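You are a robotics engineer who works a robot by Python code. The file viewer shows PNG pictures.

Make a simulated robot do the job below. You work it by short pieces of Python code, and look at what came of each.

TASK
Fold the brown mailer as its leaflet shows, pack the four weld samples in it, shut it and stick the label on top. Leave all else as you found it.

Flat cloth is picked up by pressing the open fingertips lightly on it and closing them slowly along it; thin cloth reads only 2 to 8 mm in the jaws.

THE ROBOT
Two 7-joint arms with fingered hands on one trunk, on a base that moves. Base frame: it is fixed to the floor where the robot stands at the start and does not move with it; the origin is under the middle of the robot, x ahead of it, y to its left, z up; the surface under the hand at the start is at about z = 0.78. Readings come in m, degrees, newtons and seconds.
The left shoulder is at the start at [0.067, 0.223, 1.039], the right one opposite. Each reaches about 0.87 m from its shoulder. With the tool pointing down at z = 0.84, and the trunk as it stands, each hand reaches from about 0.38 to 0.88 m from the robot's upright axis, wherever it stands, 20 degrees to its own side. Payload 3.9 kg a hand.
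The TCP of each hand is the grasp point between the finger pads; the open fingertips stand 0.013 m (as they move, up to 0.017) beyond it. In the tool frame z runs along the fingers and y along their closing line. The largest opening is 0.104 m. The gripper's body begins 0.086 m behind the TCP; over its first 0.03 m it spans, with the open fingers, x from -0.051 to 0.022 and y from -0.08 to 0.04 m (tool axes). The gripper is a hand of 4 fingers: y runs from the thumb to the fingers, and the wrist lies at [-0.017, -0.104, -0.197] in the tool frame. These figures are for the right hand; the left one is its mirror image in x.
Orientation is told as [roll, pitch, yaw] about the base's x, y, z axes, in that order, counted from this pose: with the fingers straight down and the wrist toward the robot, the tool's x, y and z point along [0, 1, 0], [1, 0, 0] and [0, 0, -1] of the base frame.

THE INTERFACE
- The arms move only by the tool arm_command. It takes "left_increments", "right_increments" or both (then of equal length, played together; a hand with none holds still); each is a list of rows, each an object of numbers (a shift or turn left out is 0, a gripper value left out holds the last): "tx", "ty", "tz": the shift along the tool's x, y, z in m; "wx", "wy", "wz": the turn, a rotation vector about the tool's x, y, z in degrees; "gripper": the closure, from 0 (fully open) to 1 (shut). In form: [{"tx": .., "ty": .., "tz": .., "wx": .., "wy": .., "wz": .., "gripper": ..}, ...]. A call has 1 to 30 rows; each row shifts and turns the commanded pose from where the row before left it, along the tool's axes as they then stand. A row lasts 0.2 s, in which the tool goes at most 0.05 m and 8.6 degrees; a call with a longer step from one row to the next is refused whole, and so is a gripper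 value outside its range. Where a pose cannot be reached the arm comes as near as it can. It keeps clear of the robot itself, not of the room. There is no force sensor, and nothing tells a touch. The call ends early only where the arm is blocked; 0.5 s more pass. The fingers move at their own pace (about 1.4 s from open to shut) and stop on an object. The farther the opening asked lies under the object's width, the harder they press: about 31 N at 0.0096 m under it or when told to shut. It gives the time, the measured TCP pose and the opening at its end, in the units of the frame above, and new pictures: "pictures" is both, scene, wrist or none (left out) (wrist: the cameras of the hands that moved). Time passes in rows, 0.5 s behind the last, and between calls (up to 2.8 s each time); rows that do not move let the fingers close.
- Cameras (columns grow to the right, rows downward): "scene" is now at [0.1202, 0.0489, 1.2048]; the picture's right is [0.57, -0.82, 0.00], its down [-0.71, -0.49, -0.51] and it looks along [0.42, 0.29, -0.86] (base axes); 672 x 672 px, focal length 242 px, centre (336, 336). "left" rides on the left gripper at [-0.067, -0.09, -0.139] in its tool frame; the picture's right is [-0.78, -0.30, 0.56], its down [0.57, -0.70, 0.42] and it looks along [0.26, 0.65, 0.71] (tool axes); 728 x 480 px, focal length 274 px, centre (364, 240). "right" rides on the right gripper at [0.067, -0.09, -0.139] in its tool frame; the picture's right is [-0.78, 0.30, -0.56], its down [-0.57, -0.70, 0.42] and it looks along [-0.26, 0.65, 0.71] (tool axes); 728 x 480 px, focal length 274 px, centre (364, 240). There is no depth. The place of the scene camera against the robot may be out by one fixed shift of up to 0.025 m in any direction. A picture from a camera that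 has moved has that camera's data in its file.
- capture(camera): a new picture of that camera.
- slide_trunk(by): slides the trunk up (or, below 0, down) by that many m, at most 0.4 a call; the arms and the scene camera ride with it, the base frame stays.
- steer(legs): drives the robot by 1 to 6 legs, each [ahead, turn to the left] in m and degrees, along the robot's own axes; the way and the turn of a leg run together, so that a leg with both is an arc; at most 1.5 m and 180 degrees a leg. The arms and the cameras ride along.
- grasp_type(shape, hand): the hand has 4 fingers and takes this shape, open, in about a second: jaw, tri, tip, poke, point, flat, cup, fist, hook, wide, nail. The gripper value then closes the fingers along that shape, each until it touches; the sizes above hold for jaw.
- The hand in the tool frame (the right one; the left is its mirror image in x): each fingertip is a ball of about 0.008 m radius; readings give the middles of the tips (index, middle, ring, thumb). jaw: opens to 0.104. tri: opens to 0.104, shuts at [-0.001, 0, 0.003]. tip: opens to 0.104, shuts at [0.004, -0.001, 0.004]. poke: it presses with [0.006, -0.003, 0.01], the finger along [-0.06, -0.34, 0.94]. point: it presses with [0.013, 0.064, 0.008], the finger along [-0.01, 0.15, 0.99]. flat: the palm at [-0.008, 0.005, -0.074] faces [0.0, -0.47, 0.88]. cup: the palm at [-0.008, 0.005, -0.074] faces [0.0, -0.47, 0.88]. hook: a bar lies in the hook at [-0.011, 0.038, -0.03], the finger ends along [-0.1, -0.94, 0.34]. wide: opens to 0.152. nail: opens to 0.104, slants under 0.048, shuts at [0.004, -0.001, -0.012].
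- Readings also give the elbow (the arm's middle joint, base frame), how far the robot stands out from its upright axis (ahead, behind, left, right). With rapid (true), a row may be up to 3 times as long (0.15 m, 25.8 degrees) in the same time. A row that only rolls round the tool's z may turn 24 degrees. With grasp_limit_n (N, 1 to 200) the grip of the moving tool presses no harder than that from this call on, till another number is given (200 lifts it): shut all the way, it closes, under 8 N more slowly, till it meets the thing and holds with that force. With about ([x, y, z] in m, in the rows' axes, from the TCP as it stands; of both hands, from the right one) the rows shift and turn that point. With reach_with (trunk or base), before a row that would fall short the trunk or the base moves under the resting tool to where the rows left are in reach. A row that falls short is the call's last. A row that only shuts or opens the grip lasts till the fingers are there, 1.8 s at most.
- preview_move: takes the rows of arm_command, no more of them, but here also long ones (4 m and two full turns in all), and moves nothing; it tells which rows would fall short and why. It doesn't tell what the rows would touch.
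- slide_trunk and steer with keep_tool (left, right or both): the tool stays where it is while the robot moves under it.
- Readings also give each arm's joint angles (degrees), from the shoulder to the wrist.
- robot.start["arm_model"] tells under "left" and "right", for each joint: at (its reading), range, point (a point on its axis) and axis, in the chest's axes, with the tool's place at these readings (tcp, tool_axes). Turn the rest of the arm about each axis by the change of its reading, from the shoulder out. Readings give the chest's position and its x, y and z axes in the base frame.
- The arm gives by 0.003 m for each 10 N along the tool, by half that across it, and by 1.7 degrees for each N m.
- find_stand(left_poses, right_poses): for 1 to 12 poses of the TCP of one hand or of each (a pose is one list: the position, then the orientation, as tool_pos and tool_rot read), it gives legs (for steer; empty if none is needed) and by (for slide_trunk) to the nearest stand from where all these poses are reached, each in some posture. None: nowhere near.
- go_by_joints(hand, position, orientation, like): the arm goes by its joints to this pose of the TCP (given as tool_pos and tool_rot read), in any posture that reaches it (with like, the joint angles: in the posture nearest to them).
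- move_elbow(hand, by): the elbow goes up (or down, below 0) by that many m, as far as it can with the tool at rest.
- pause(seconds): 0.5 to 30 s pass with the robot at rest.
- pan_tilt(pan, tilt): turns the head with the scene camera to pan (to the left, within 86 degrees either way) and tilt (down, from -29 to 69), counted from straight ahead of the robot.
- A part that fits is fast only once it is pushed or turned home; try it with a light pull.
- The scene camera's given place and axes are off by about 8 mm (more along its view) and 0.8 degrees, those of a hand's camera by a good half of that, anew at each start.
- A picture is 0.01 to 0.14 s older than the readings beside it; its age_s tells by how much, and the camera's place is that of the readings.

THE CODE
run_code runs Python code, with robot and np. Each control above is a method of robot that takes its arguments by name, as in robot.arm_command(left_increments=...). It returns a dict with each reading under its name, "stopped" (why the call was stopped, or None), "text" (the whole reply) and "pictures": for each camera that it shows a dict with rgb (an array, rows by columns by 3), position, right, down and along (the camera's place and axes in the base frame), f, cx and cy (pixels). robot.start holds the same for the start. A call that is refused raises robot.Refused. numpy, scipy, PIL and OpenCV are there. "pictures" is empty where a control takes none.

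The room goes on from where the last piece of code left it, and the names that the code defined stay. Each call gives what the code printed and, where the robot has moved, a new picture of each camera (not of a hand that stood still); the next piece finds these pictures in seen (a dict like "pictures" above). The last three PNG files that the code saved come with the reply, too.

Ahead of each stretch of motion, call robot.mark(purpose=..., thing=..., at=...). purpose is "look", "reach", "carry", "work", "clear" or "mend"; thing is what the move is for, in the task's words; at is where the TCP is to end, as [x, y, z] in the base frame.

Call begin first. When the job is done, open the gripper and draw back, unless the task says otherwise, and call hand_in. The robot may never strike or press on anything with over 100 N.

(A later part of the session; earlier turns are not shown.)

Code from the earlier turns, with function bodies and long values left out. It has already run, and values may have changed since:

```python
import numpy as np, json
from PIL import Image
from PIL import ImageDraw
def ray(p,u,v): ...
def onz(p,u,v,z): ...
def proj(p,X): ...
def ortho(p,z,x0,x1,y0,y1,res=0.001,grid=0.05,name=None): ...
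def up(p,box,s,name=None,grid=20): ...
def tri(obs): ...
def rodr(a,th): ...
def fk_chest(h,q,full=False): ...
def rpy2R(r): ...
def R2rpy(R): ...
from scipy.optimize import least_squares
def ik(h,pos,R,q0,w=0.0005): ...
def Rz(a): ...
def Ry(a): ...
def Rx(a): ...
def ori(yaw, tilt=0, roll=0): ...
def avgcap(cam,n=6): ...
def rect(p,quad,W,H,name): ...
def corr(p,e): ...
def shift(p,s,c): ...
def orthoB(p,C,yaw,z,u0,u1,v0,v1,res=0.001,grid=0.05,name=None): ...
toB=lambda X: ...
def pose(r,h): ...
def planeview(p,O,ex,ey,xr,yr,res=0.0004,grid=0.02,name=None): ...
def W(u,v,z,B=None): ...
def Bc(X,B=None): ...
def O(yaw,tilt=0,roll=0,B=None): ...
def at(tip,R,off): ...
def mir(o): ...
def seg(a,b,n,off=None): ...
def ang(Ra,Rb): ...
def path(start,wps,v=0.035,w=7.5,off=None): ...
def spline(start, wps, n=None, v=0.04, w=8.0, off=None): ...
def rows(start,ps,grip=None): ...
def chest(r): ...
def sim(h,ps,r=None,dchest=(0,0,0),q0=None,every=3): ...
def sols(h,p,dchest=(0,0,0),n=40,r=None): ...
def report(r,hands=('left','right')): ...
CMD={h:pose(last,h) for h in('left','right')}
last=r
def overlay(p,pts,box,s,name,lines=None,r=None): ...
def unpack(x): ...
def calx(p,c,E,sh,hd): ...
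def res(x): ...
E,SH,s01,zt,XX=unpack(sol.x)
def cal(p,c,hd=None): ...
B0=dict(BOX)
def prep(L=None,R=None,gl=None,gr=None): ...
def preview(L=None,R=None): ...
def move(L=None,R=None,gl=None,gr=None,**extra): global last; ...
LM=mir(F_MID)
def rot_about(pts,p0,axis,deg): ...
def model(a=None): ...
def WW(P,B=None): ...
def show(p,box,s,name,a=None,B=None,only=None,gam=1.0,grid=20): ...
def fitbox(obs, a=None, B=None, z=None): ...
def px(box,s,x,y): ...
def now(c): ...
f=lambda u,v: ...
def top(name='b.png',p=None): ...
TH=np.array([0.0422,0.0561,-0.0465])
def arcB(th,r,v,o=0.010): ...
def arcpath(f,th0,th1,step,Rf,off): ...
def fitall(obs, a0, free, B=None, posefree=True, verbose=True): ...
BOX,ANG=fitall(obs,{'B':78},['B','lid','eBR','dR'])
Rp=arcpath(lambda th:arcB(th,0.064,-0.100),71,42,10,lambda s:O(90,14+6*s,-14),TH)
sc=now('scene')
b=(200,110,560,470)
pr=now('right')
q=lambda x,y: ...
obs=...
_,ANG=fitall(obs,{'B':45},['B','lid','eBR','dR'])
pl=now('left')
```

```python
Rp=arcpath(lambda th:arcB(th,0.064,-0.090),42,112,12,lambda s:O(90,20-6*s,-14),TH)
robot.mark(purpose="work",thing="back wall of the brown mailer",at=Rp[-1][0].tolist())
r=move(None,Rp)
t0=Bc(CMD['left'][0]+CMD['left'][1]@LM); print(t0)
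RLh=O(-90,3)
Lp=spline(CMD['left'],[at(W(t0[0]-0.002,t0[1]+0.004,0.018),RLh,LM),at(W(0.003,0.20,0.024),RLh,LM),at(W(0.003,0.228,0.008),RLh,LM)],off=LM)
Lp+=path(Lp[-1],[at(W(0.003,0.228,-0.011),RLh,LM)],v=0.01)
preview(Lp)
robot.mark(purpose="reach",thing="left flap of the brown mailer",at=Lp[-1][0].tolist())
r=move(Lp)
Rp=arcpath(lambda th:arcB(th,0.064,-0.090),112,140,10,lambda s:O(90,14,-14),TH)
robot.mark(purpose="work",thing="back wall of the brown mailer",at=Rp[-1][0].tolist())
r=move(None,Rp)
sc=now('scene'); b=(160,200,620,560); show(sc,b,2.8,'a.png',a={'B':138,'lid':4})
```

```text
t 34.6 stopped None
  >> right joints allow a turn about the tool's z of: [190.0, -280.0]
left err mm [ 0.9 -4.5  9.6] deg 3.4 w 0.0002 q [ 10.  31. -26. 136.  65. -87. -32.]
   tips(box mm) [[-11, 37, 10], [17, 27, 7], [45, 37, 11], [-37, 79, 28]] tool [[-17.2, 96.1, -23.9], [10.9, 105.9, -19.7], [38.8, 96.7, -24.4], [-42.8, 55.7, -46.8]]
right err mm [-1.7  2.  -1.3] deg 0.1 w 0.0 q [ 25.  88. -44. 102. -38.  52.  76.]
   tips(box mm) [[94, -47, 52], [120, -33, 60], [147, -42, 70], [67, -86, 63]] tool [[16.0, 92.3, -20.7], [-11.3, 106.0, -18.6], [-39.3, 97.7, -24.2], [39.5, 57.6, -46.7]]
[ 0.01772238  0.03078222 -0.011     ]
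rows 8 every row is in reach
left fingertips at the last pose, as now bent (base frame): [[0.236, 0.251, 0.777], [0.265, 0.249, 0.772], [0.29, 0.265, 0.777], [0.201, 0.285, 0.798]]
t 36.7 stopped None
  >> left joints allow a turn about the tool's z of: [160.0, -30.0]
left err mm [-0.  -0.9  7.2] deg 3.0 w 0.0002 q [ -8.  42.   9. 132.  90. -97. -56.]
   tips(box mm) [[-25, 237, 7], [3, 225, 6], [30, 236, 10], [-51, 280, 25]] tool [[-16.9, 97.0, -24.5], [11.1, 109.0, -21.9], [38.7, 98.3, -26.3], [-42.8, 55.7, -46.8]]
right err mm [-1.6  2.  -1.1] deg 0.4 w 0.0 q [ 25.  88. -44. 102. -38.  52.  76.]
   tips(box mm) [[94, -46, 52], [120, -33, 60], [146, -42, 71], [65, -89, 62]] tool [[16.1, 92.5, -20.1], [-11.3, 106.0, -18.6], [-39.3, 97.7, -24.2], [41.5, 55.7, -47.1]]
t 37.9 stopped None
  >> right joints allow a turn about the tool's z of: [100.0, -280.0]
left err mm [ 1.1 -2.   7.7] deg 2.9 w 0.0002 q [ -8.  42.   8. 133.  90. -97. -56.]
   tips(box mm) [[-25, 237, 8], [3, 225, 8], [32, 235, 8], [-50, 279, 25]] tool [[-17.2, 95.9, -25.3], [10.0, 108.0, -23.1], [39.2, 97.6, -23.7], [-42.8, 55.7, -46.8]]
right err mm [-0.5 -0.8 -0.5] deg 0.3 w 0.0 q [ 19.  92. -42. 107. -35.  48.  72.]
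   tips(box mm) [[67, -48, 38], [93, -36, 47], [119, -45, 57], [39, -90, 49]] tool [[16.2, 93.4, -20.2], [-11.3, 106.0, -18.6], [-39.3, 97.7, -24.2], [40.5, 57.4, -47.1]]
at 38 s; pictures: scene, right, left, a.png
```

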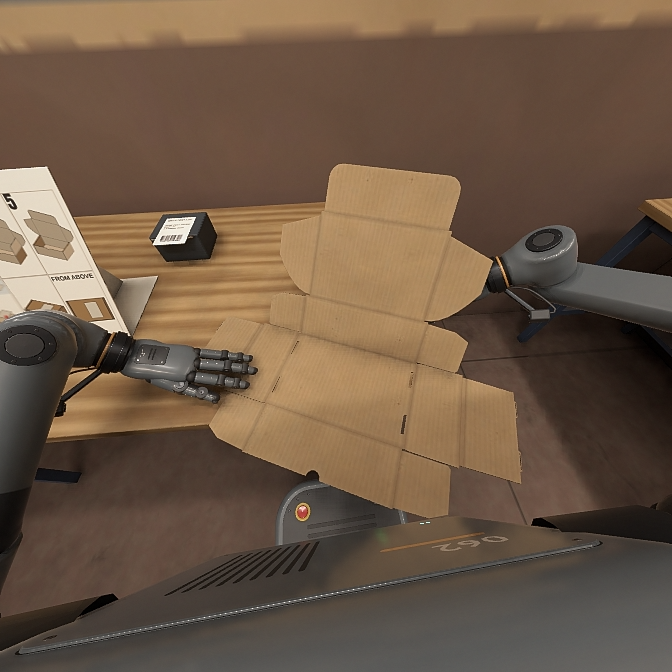

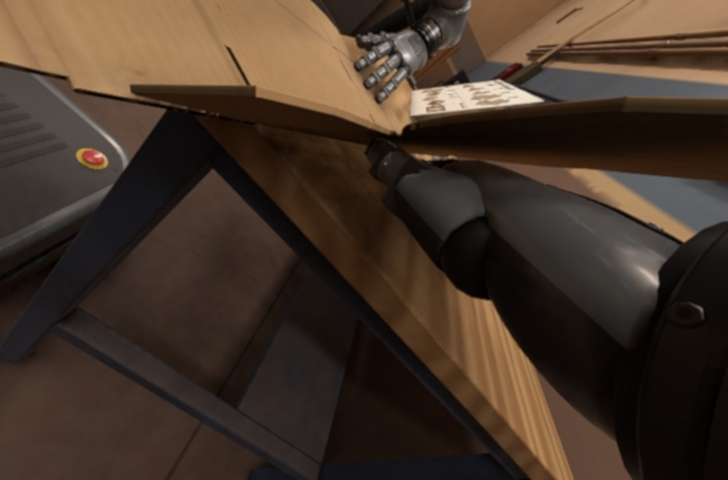

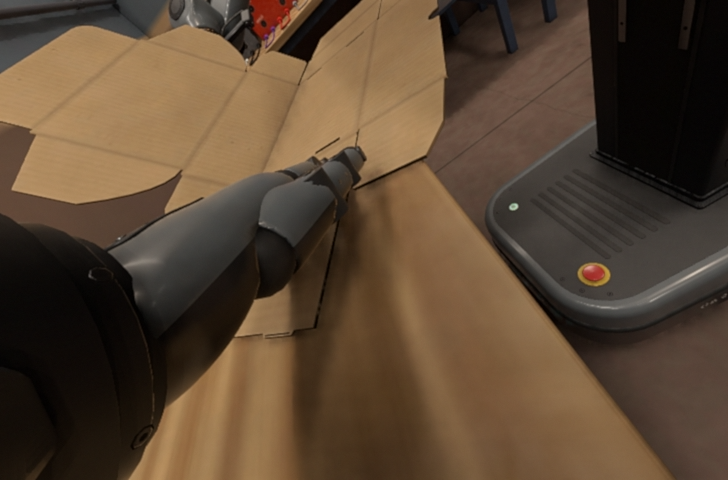

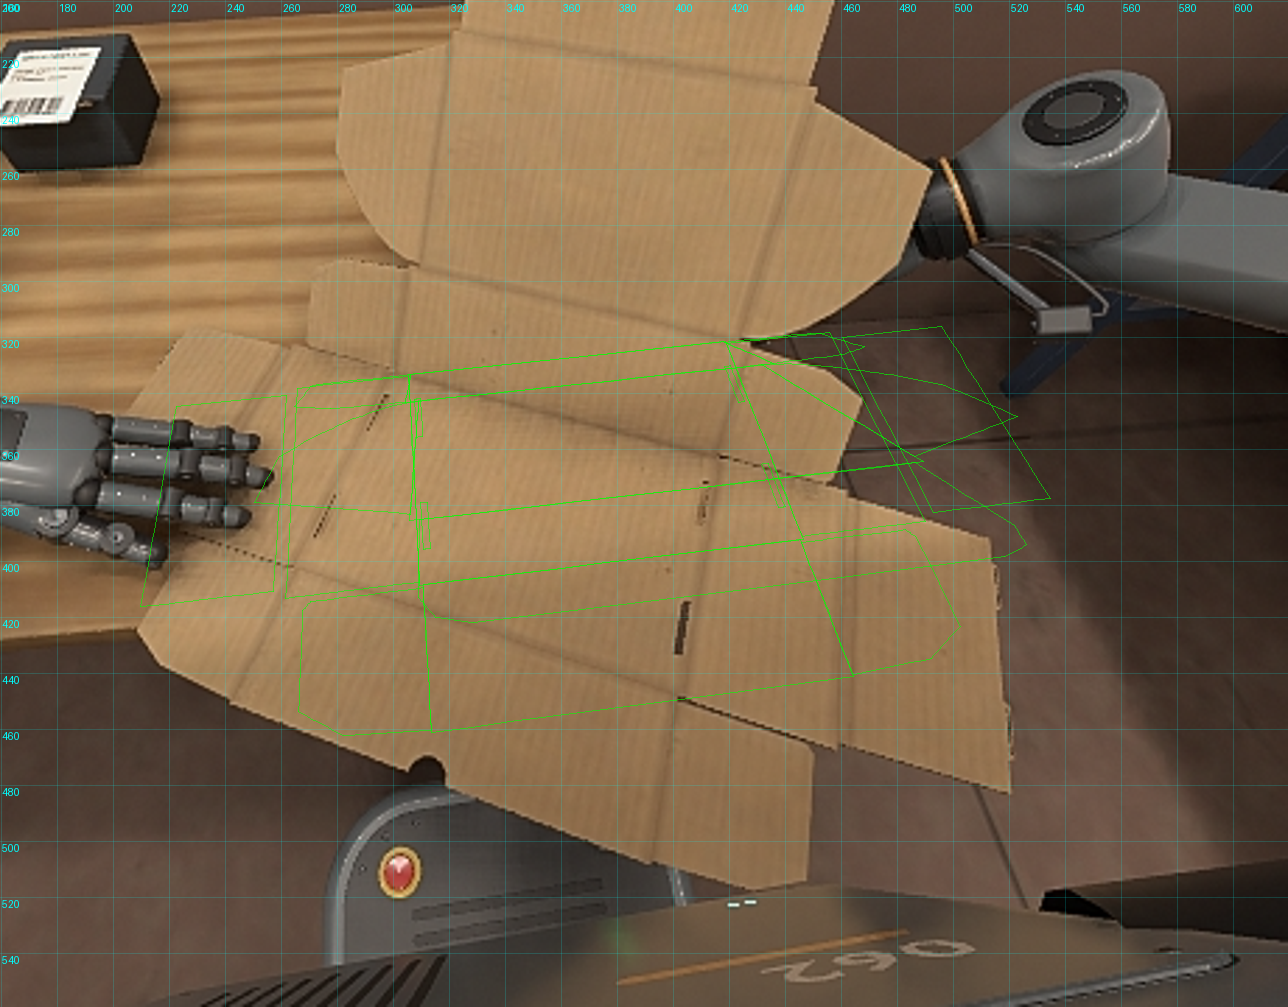

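```python
pr=now('right'); pl=now('left'); q=lambda x,y:px(b,2.8,x,y)
obs=[(sc,q(678,698),'F',0),(sc,q(294,567),'F',3),(sc,q(1011,793),'IR',1),(sc,q(990,539),'IR',2),(sc,q(704,502),'sRB',None),(sc,q(682,628),'sRF',None),(sc,q(377,412),'sLB',None),(sc,q(324,516),'sLF',None),(sc,q(719,456),'B',0),
(sc,q(863,401),'eBR',3),(sc,q(933,173),'dR',5),(sc,q(343,68),'dL',5),(sc,q(817,87),'lid',1),(sc,q(737,339),'lid',0),(sc,q(419,265),'lid',3),(sc,q(137,629),'eFL',3),(sc,q(806,880),'eFR',3)]
BOX,ANG=fitall(obs,{'B':60},['B','lid','eBR','dR','F'],B={'C':BOX['C'],'yaw':BOX['yaw']-20})
report(last)
show(sc,(160,150,620,560),2.6,'a.png',a=ANG)
def plan(name='b.png',a=None,B=None,extra=None):
    im=Image.new('RGB',(1000,900),'white'); d=ImageDraw.Draw(im); f=lambda u,v:((0.45-v)/0.001,(0.45-u)/0.001)
    d.line([f(0.544,-0.285),f(-0.172,-0.236),f(-0.106,0.75)],fill=(255,0,0))
    d.rectangle([f(0.26,0.75),f(0.07,0.34)],outline=(0,0,255)); d.rectangle([f(0.44,0.33),f(0.31,0.21)],outline=(0,0,0))
    for k,P in model(a).items():
        P=Bc(WW(P,B),B0); P=np.vstack([P,P[:1]]); d.line([f(*x[:2]) for x in P],fill=(150,100,0))
    for h in('left','right'):
        p,Rm=pose(last,h)
        for t in Bc(p+np.array(last[h+'_fingertips'])@Rm.T,B0):
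            x,y=f(*t[:2]); d.ellipse([x-8,y-8,x+8,y+8],outline=(0,150,0))
    x,y=f(*Bc(np.r_[last['chest position']],B0)[:2]); d.ellipse([x-120,y-120,x+120,y+120],outline=(0,0,0))
    for g in np.arange(-0.5,0.46,0.05):
        d.text((f(0,g)[0],2),f'{g:.2f}',fill=(0,0,0)); d.text((2,f(g,0)[1]),f'{g:.2f}',fill=(0,0,0))
    im.save(name)
plan(a=ANG)
```

```text
box in B0 [-0.1081 -0.0929  0.    ] -26.63 {'B': np.float64(51.6), 'lid': np.float64(1.3), 'eBR': np.float64(5.5), 'dR': np.float64(4.0), 'F': np.float64(-0.0)} res [-0.2 -0.4  0.1  0.6  0.   0.2 -0.4 -0.2 -0.6  0.8 -0.  -0.3  0.2  0.5
  1.  -0.3 -1.  -0.  -0.1  0.1 -0.  -0.6  0.5 -0.2  0.5 -0.5  0.7  0.1
  0.3  0.1 -0.6  0.5 -0.3 -0.2]
t 37.9 stopped None
  >> right joints allow a turn about the tool's z of: [100.0, -280.0]
left err mm [ 1.9 -1.3  7.7] deg 2.9 w 0.0002 q [ -8.  42.   8. 133.  90. -97. -56.]
   tips(box mm) [[-63, 168, 8], [-33, 169, 8], [-11, 190, 8], [-104, 196, 25]] tool [[-17.2, 95.9, -25.3], [10.0, 108.0, -23.1], [39.2, 97.6, -23.7], [-42.8, 55.7, -46.8]]
right err mm [-0.1 -1.  -0.5] deg 0.3 w 0.0 q [ 19.  92. -42. 107. -35.  48.  72.]
   tips(box mm) [[140, -53, 38], [158, -30, 47], [186, -28, 57], [132, -102, 49]] tool [[16.2, 93.4, -20.2], [-11.3, 106.0, -18.6], [-39.3, 97.7, -24.2], [40.5, 57.4, -47.1]]
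at 38 s; pictures: a.png, b.png
```

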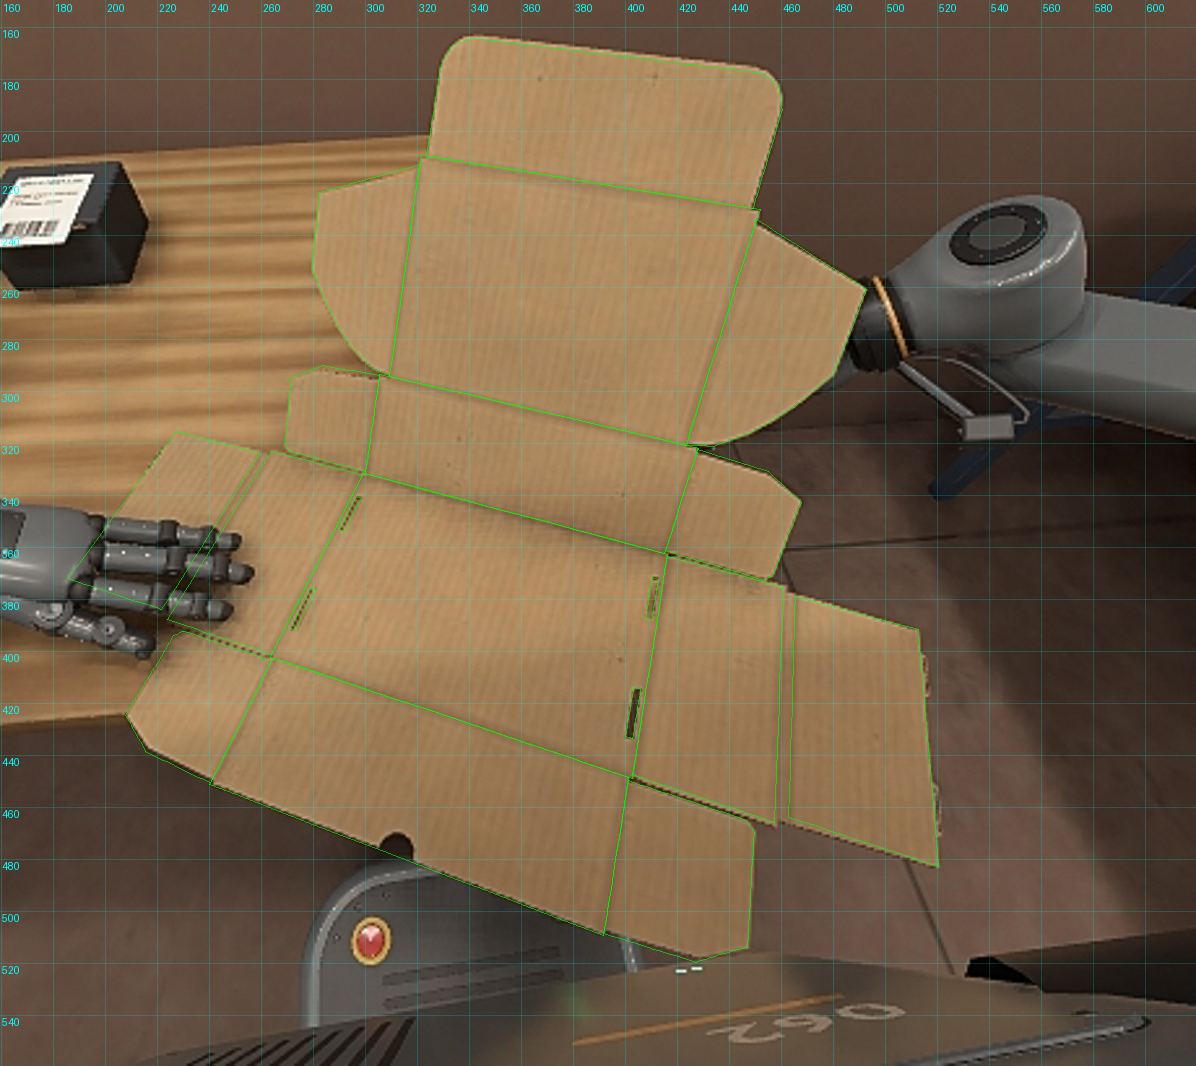

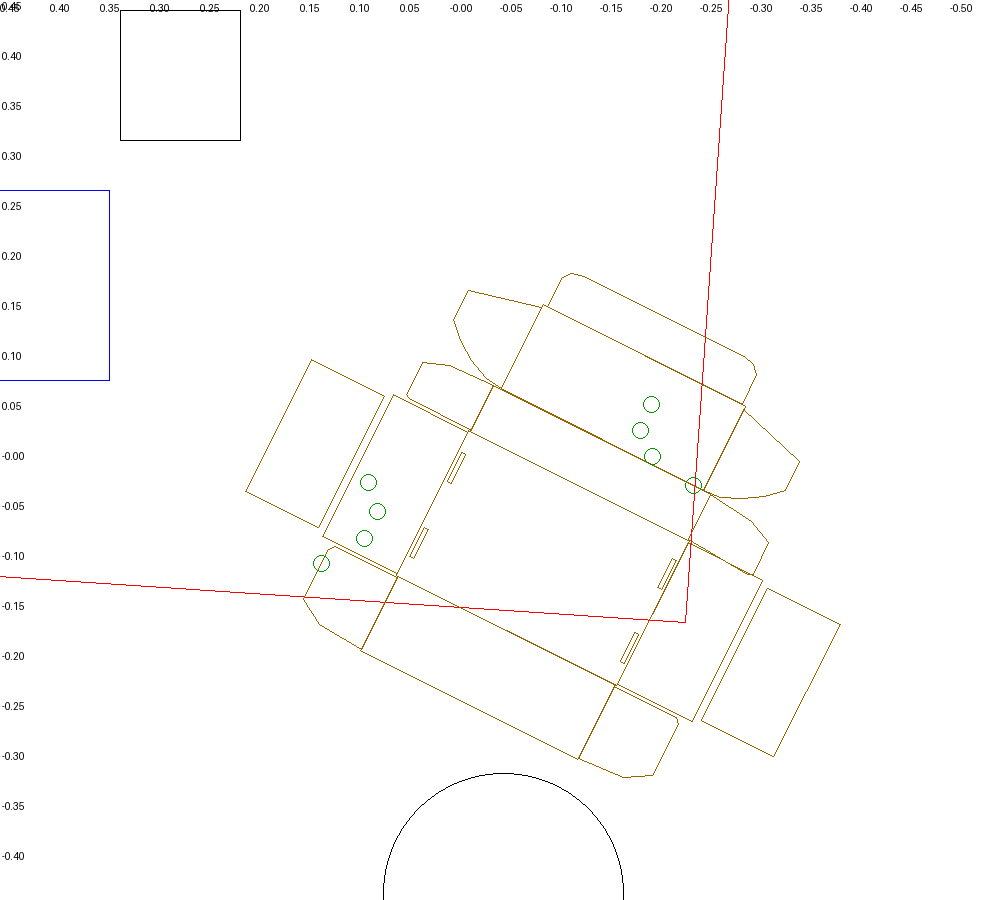

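```python
p,Rm=CMD['left']
Lp=path(CMD['left'],[(p-[0,0,0.012],Rm)],v=0.007)
robot.mark(purpose="mend",thing="brown mailer",at=Lp[-1][0].tolist())
r=move(Lp)
before={h:pose(last,h) for h in('left','right')}
r=robot.steer(legs=[[-0.07,0]],keep_tool='both'); last=r
report(r); print(r['robot x, y, heading'],r['chest position'])
sc=now('scene'); b=(160,120,580,500); show(sc,b,3,'a.png',a=ANG)
```

```text
t 38.8 stopped None
  >> left joints allow a turn about the tool's z of: [160.0, -40.0]
left err mm [ 2.3 -1.3 12.7] deg 5.3 w 0.0002 q [ -8.  42.   9. 131.  91. -96. -58.]
   tips(box mm) [[-63, 168, 7], [-32, 168, 6], [-11, 191, 7], [-105, 198, 20]] tool [[-16.9, 98.1, -27.0], [10.9, 110.0, -24.2], [39.2, 98.1, -25.8], [-42.8, 55.7, -46.8]]
right err mm [-1.6 -1.2  1. ] deg 0.4 w 0.0 q [ 19.  92. -42. 107. -35.  48.  72.]
   tips(box mm) [[138, -53, 40], [157, -31, 48], [184, -28, 58], [129, -104, 49]] tool [[16.2, 93.4, -20.2], [-11.3, 106.0, -18.6], [-39.3, 97.7, -24.2], [42.9, 56.4, -46.2]]
t 41.5 stopped None
left err mm [ 5.1 -3.  16.2] deg 5.8 w 0.0002 q [  6.  42.   2. 118.  91. -96. -59.]
   tips(box mm) [[-61, 169, 7], [-31, 169, 6], [-10, 191, 7], [-103, 197, 24]] tool [[-16.4, 94.4, -22.9], [11.1, 106.1, -20.1], [39.3, 95.5, -22.3], [-42.8, 55.7, -46.8]]
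right err mm [0.7 0.4 2.1] deg 0.5 w 0.0 q [ 33.  79. -48.  91. -42.  56.  77.]
   tips(box mm) [[141, -52, 41], [159, -29, 50], [187, -27, 60], [134, -100, 51]] tool [[16.2, 93.4, -20.2], [-11.3, 106.0, -18.6], [-39.3, 97.7, -24.2], [39.5, 57.4, -46.1]]
[-0.129, 0.0006, 16.3] [-0.1326, -0.0033, 1.0394]
at 41 s; pictures: scene, a.png
```

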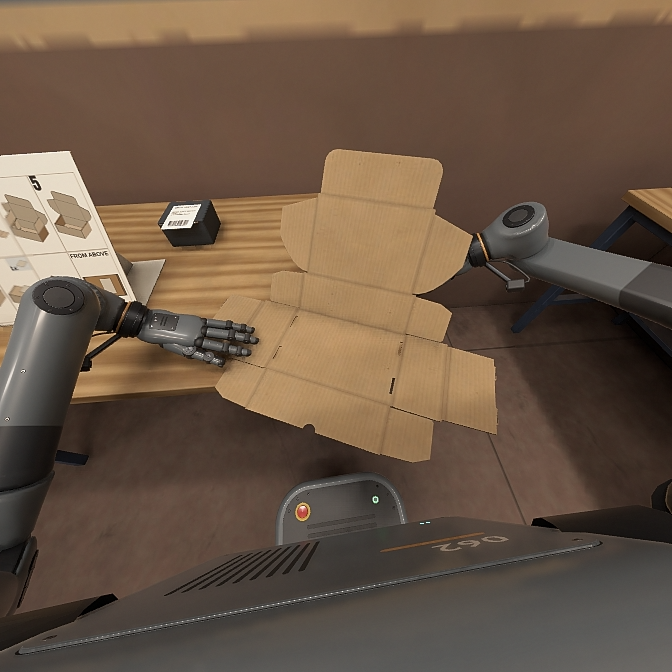

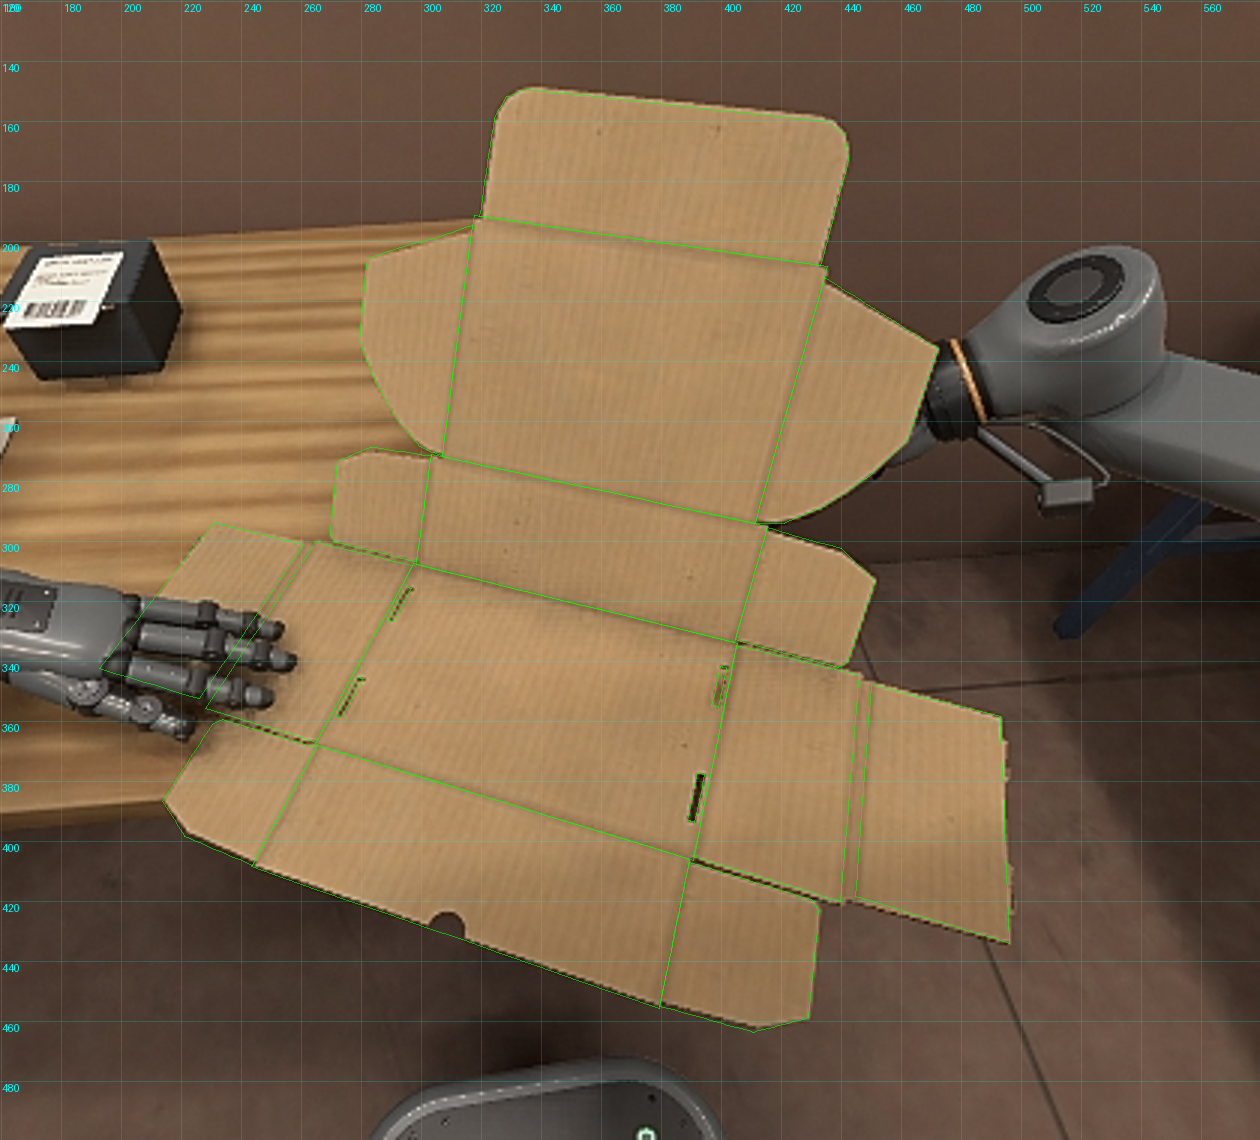

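```python
Rp=spline(CMD['right'],[at(arcB(56,0.066,-0.068),O(108,14,-18),TH)],v=0.02,off=TH)
Rp+=arcpath(lambda th:arcB(th,0.066,-0.062),56,125,10,lambda s:O(108-4*s,14,-18-4*s),TH)
robot.mark(purpose="work",thing="back wall of the brown mailer",at=Rp[-1][0].tolist())
r=move(None,Rp)
sc=now('scene'); b=(160,160,580,500); show(sc,b,3,'a.png',a={'B':122})
```

```text
t 43.8 stopped None
  >> right joints allow a turn about the tool's z of: [70.0, -260.0]
left err mm [ 5.7 -2.  18.4] deg 7.1 w 0.0002 q [  6.  42.   3. 118.  92. -96. -60.]
   tips(box mm) [[-61, 169, 11], [-32, 172, 9], [-10, 191, 13], [-103, 199, 27]] tool [[-16.7, 96.3, -23.3], [11.3, 104.7, -19.0], [39.2, 97.0, -23.5], [-42.8, 55.7, -46.8]]
right err mm [ 0.3  3.1 -0.4] deg 0.4 w 0.0 q [ 22.  92. -45. 120. -46.  26.  88.]
   tips(box mm) [[71, -11, 53], [92, 8, 66], [118, 5, 79], [52, -59, 59]] tool [[16.4, 92.6, -19.5], [-11.3, 106.0, -18.6], [-39.3, 97.7, -24.2], [42.2, 56.4, -46.0]]
at 44 s; pictures: scene, right, a.png
```

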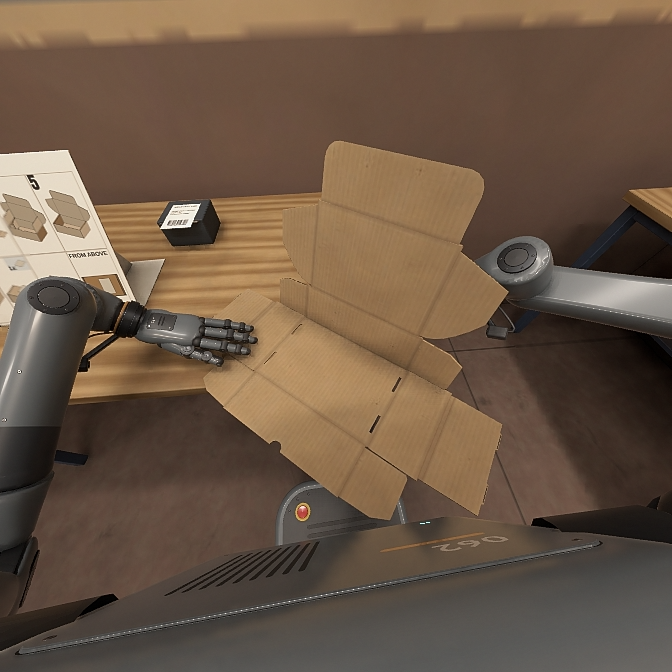

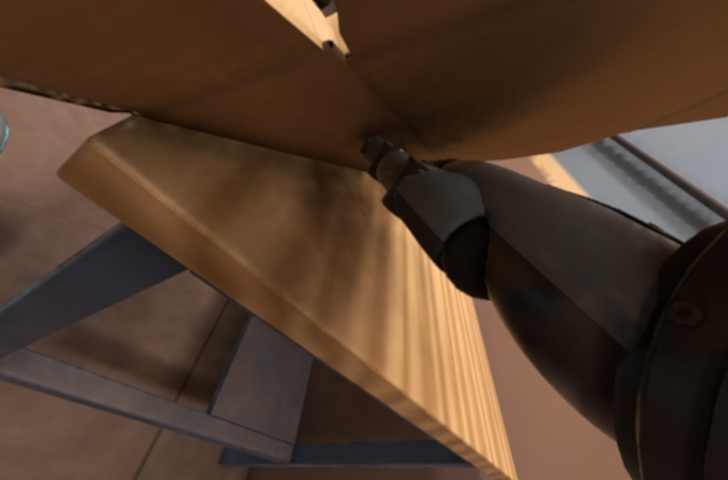

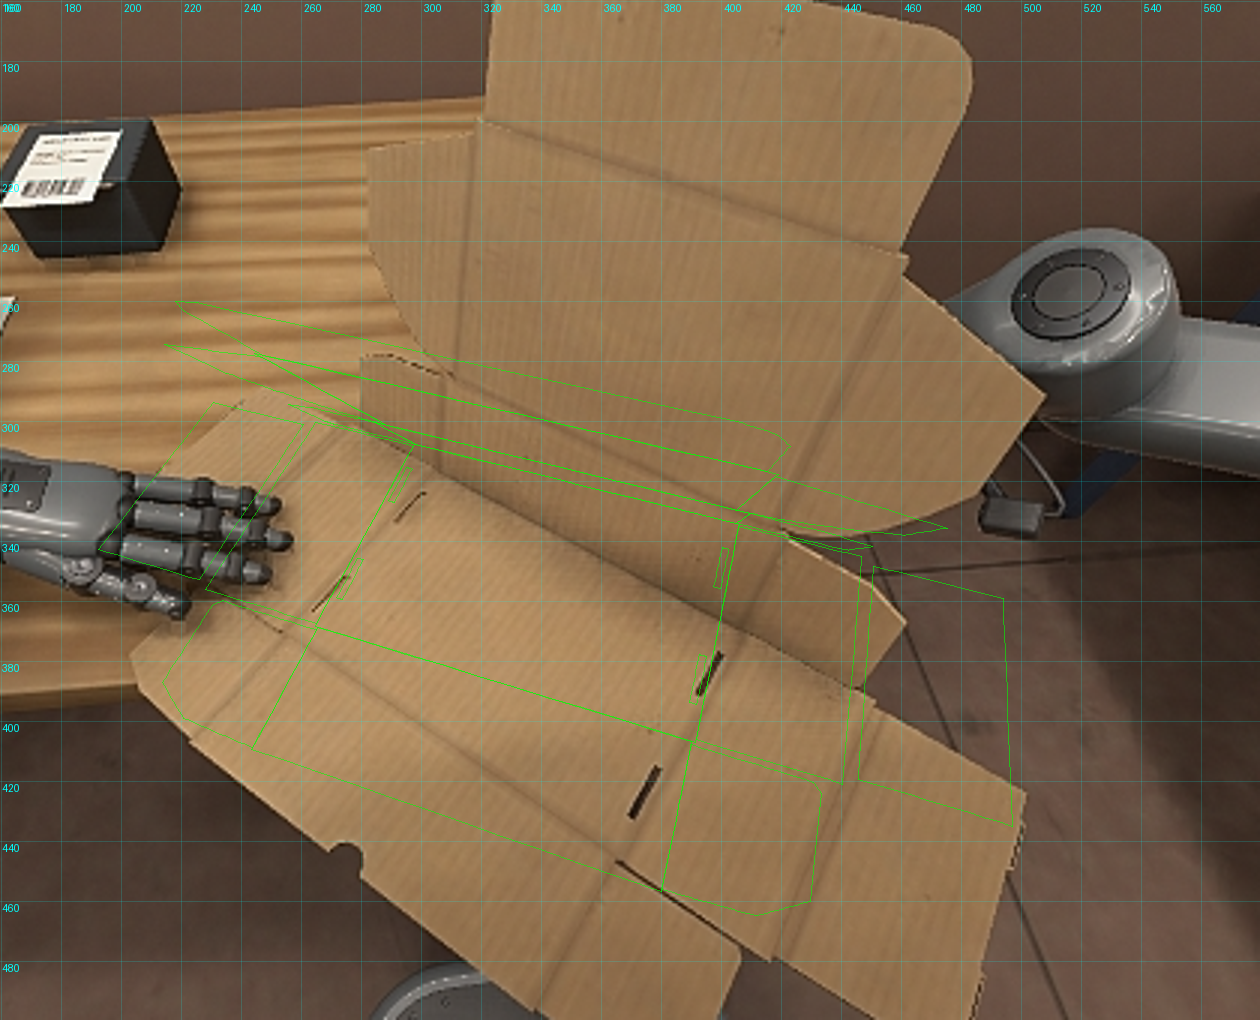

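```python
def WW(P,B=None):
    B=B or BOX; Q=Rz(B['yaw'])@Ry(B.get('pitch',0))@Rx(B.get('roll',0)); return np.array(P)@Q.T+B['C']
def fit6(obs,a0,free,B=None,wt=0.05):
    B=B or BOX
    def un(x):
        a=dict(a0); a.update(dict(zip(free,x[6:])))
        return {'C':x[:3].copy(),'yaw':x[3],'pitch':x[4],'roll':x[5]},a
    x0=np.r_[B['C'],B['yaw'],B.get('pitch',0),B.get('roll',0),[a0.get(k,0) for k in free]]
    def f(x):
        Bx,a=un(x); M=model(a); out=[]
        for p,uv,k,i in obs:
            P=M[k].mean(0) if i is None else M[k][i]
            out.append(proj(p,WW([P],Bx)[0])-uv)
        out.append(1e-3*(x-x0)); return np.concatenate(out)
    s=least_squares(f,x0,x_scale=np.r_[.001,.001,.001,np.ones(len(free)+3)]); Bx,a=un(s.x)
    print('box in B0',np.round(Bc(Bx['C'],B0),4),round(Bx['yaw']-B0['yaw'],2),'pitch',round(Bx['pitch'],1),'roll',round(Bx['roll'],1),{k:round(float(a[k]),1) for k in free},'res',np.round(s.fun[:2*len(obs)],1))
    return Bx,a
q=lambda x,y:px(b,3,x,y)
obs=[(sc,q(615,861),'F',0),(sc,q(284,633),'F',3),(sc,q(1026,792),'IR',2),(sc,q(709,675),'sRB',None),(sc,q(644,792),'sRF',None),(sc,q(410,507),'sLB',None),(sc,q(331,593),'sLF',None),
(sc,q(907,622),'eBR',3),(sc,q(1046,396),'dR',5),(sc,q(368,149),'dL',5),(sc,q(909,256),'lid',1),(sc,q(477,118),'lid',2),(sc,q(779,529),'lid',0),(sc,q(455,375),'lid',3),(sc,q(129,654),'eFL',3),(sc,q(190,742),'F',2),(sc,q(243,398),'IL',2)]
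B6,A6=fit6(obs,{'B':70},['B','lid','F','SL'],B={'C':BOX['C'],'yaw':BOX['yaw']-20})
show(sc,(160,120,580,540),2.8,'a.png',a=A6,B=B6)
plan(a=A6,B=B6)
print(np.round(Bc(WW(model(A6)['base'],B6),B0),3))
pl=now('left'); show(pl,(0,0,728,480),1.8,'c.png',a=A6,B=B6,gam=0.8,grid=0)
```

```text
box in B0 [-0.15   -0.071   0.0019] -41.36 pitch 1.8 roll 0.4 {'B': 74.7, 'lid': 1.1, 'F': -7.3, 'SL': -1.4} res [ 1.1 -0.6 -0.9  0.5 -0.5 -0.2  0.1 -0.   0.8 -0.1 -0.9  0.3 -1.1 -0.2
 -0.6 -0.6 -0.6 -0.2  0.1 -0.1  0.7  0.7 -0.2 -0.7 -0.9 -0.5 -0.1  0.6
 -0.6  1.4 -1.1  1.9  6.  -2.5]
[[-0.292 -0.11   0.004]
 [-0.171 -0.217 -0.002]
 [-0.008 -0.032  0.   ]
 [-0.129  0.075  0.005]]
at 44 s; pictures: a.png, b.png, c.png
```

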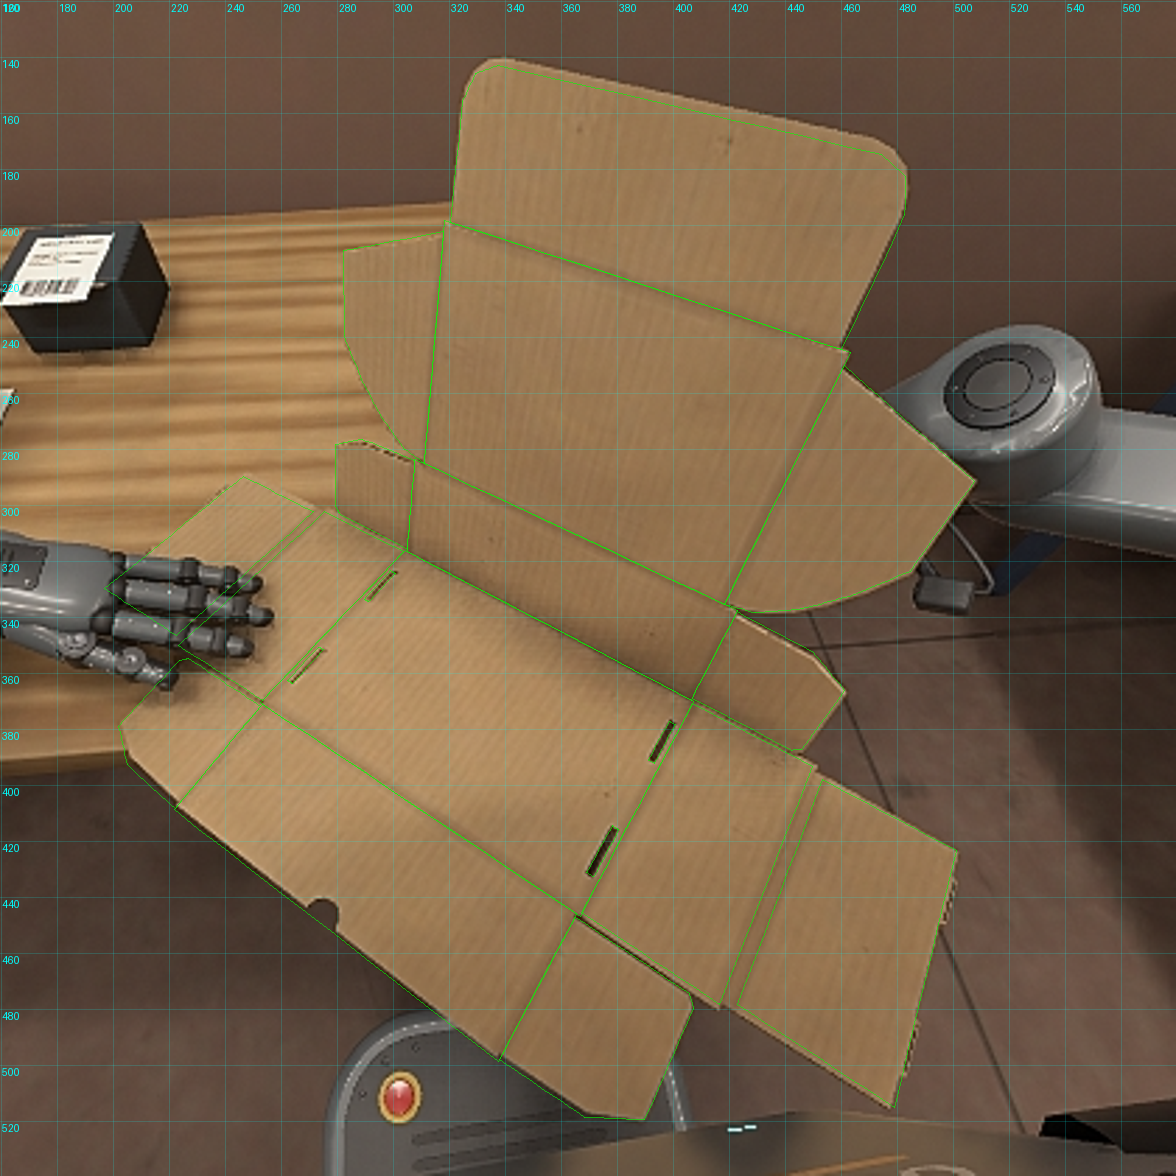

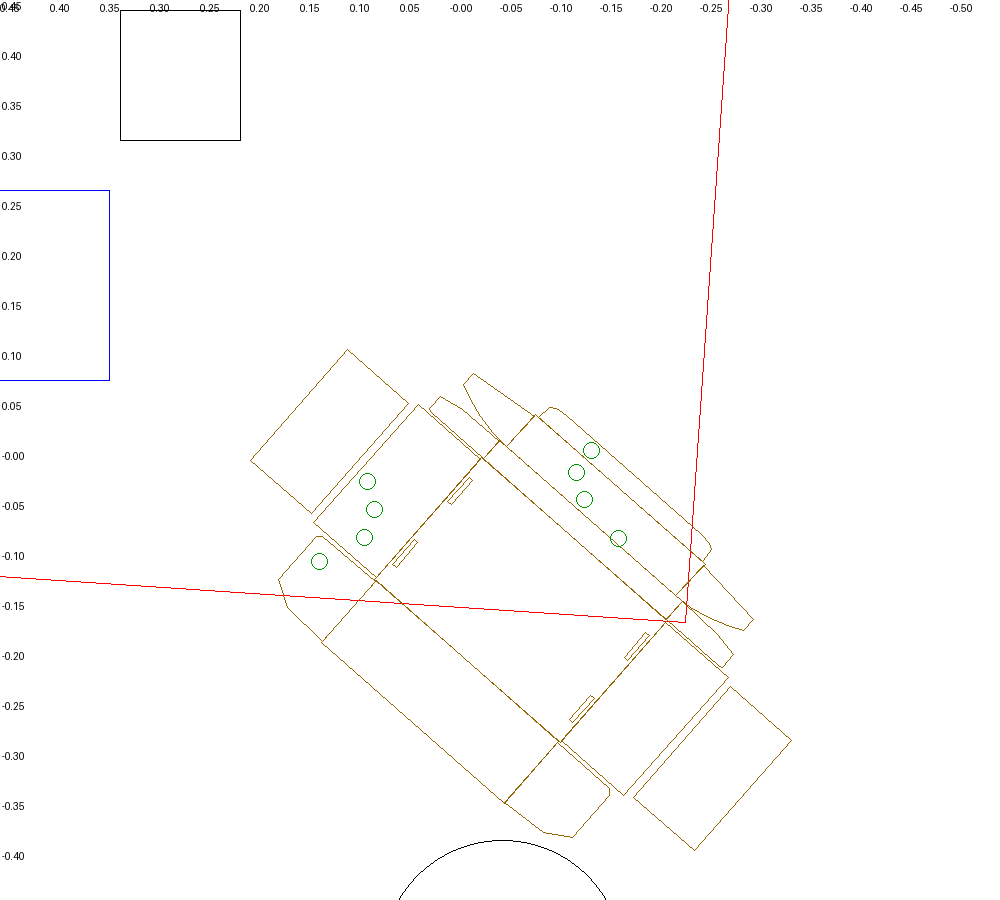

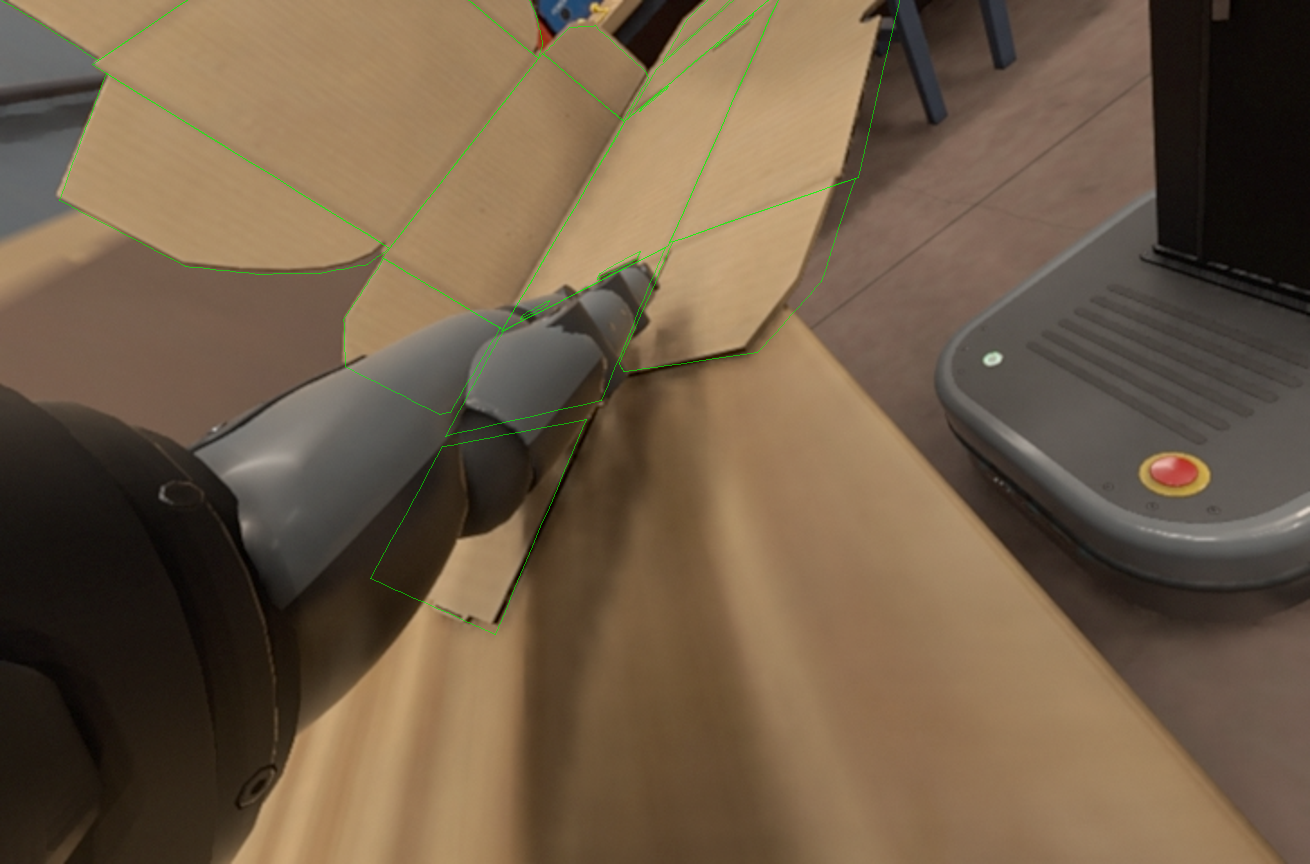

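```python
BOX,ANG=fitall(obs,{'B':70},['B','lid','F'],B={'C':B6['C'],'yaw':B6['yaw']})
CMD['right']=pose(last,'right') if False else CMD['right']
report(last)
Rp=spline(CMD['right'],[at(arcB(58,0.066,-0.095),O(108,16,-16),TH),at(arcB(36,0.066,-0.115),O(104,22,-16),TH),at(W(0.142,-0.285,0.028),O(104,22,-12),TH)],v=0.03,off=TH)
preview(None,Rp); sim('right',Rp)
```

```text
box in B0 [-0.1499 -0.071   0.    ] -41.63 {'B': np.float64(73.5), 'lid': np.float64(0.5), 'F': np.float64(-1.3)} res [ 0.5 -0.1 -0.1  1.3  0.3  0.1  0.1  0.1  0.3  0.4 -0.6  0.5 -0.5  0.5
 -0.3 -0.5 -0.5 -0.9 -0.2 -0.1  0.3 -0.2 -0.8 -1.  -1.  -0.6 -0.2  0.5
 -0.3  1.1 -1.5  1.4  6.2 -3.7]
t 43.8 stopped None
  >> right joints allow a turn about the tool's z of: [70.0, -260.0]
left err mm [ 6.  -0.4 18.4] deg 7.1 w 0.0002 q [  6.  42.   3. 118.  92. -96. -60.]
   tips(box mm) [[-57, 159, 11], [-30, 169, 9], [-13, 193, 13], [-105, 176, 27]] tool [[-16.7, 96.3, -23.3], [11.3, 104.7, -19.0], [39.2, 97.0, -23.5], [-42.8, 55.7, -46.8]]
right err mm [-0.5  3.1 -0.4] deg 0.4 w 0.0 q [ 22.  92. -45. 120. -46.  26.  88.]
   tips(box mm) [[117, 19, 53], [132, 43, 66], [158, 46, 79], [111, -32, 59]] tool [[16.4, 92.6, -19.5], [-11.3, 106.0, -18.6], [-39.3, 97.7, -24.2], [42.2, 56.4, -46.0]]
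rows 10 every row is in reach
right fingertips at the last pose, as now bent (base frame): [[0.267, -0.196, 0.803], [0.294, -0.188, 0.813], [0.319, -0.203, 0.82], [0.232, -0.234, 0.808]]
right 0 [  8.  99. -35. 124. -35.  22.  79.] 0.0 0.0 elbow [ 0.13 -0.54  0.29] wrist [ 0.21 -0.23  0.18]
right 3 [ 14. 115. -59. 136.  42.  21.   7.] 0.0 0.0 elbow [ 0.11 -0.54  0.36] wrist [ 0.23 -0.31  0.12]
right 6 [  8. 125. -66. 131.  37.  39.   8.] 0.0 0.0 elbow [ 0.09 -0.53  0.4 ] wrist [ 0.24 -0.39  0.12]
right 9 [  4. 131. -75. 128.  35.  54.   3.] 0.0 0.0 elbow [ 0.08 -0.52  0.43] wrist [ 0.23 -0.47  0.12]
at 44 s; pictures: scene
```

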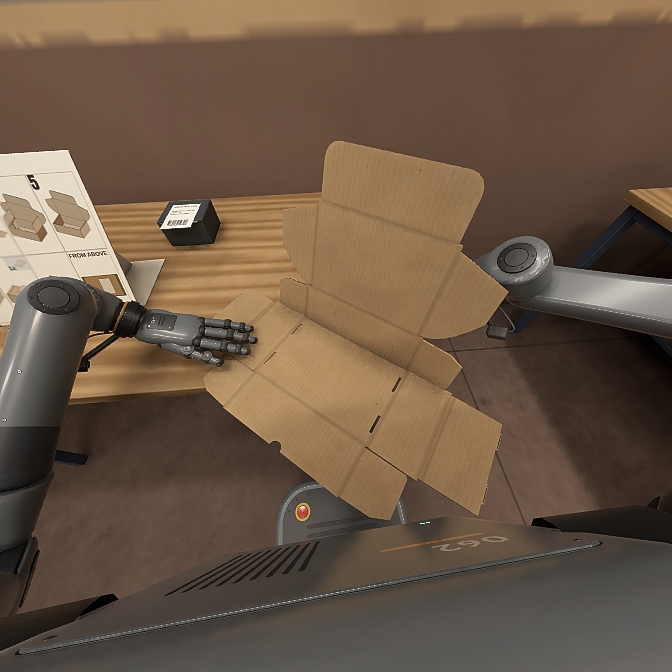

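```python
robot.mark(purpose="mend",thing="brown mailer",at=CMD['right'][0].tolist())
r=robot.slide_trunk(by=0.10,keep_tool='both'); last=r; report(r)
Rp=spline(CMD['right'],[at(arcB(58,0.066,-0.060),O(118,16,-18),TH),at(arcB(38,0.066,-0.10),O(116,22,-16),TH),at(W(0.142,-0.285,0.028),O(116,22,-12),TH)],v=0.03,off=TH)
preview(None,Rp); sim('right',Rp)
robot.mark(purpose="mend",thing="brown mailer",at=Rp[-1][0].tolist())
r=move(None,Rp)
sc=now('scene'); b=(160,160,540,500); show(sc,b,3.2,'a.png',a={'B':45})
```

```text
t 46.0 stopped None
left err mm [ 6.   0.4 17.2] deg 6.8 w 0.0002 q [  2.  38.  -4. 109.  84. -89. -72.]
   tips(box mm) [[-57, 159, 10], [-29, 169, 7], [-13, 194, 12], [-105, 177, 25]] tool [[-16.7, 96.3, -23.3], [10.9, 105.9, -18.7], [39.2, 97.0, -23.5], [-42.8, 55.7, -46.8]]
right err mm [ 1.4  1.4 -1.3] deg 0.4 w 0.0 q [ 17.  80. -50. 111. -50.  23.  78.]
   tips(box mm) [[118, 18, 54], [134, 41, 65], [160, 45, 78], [113, -34, 59]] tool [[16.0, 93.9, -20.3], [-11.3, 106.0, -18.6], [-39.3, 97.7, -24.2], [42.2, 55.8, -46.6]]
rows 9 every row is in reach
right fingertips at the last pose, as now bent (base frame): [[0.259, -0.188, 0.802], [0.284, -0.175, 0.812], [0.311, -0.184, 0.819], [0.232, -0.233, 0.808]]
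right 0 [ 10.  80. -45. 108. -43.  27.  71.] 0.0 0.0 elbow [ 0.14 -0.52  0.29] wrist [ 0.24 -0.22  0.16]
right 3 [-10.  78. -30. 102. -30.  40.  52.] 0.0 0.0 elbow [ 0.1  -0.56  0.28] wrist [ 0.27 -0.31  0.12]
right 6 [-29.  82. -18. 100. -22.  49.  42.] 0.0 0.0 elbow [ 0.07 -0.59  0.31] wrist [ 0.28 -0.39  0.12]
right 8 [-42.  83.  -9.  99. -20.  55.  37.] 0.0 0.0 elbow [ 0.05 -0.61  0.33] wrist [ 0.27 -0.45  0.12]
t 48.3 stopped None
  >> right joints allow a turn about the tool's z of: [200.0, -220.0]
left err mm [ 6.8 -0.5 16.2] deg 6.5 w 0.0002 q [  2.  38.  -4. 109.  84. -89. -71.]
   tips(box mm) [[-56, 159, 8], [-28, 168, 9], [-12, 193, 10], [-104, 176, 24]] tool [[-16.7, 96.3, -23.3], [10.9, 106.4, -21.6], [39.2, 97.0, -23.5], [-42.8, 55.7, -46.8]]
right err mm [ 1.   3.1 -1.5] deg 0.5 w 0.0 q [-41.  84. -11.  99. -18.  54.  36.]
   tips(box mm) [[149, -231, 23], [166, -208, 31], [195, -205, 39], [143, -283, 26]] tool [[16.1, 92.6, -21.4], [-11.3, 106.0, -18.6], [-39.3, 97.7, -24.2], [42.2, 55.8, -46.6]]
at 48 s; pictures: scene, right, a.png
```

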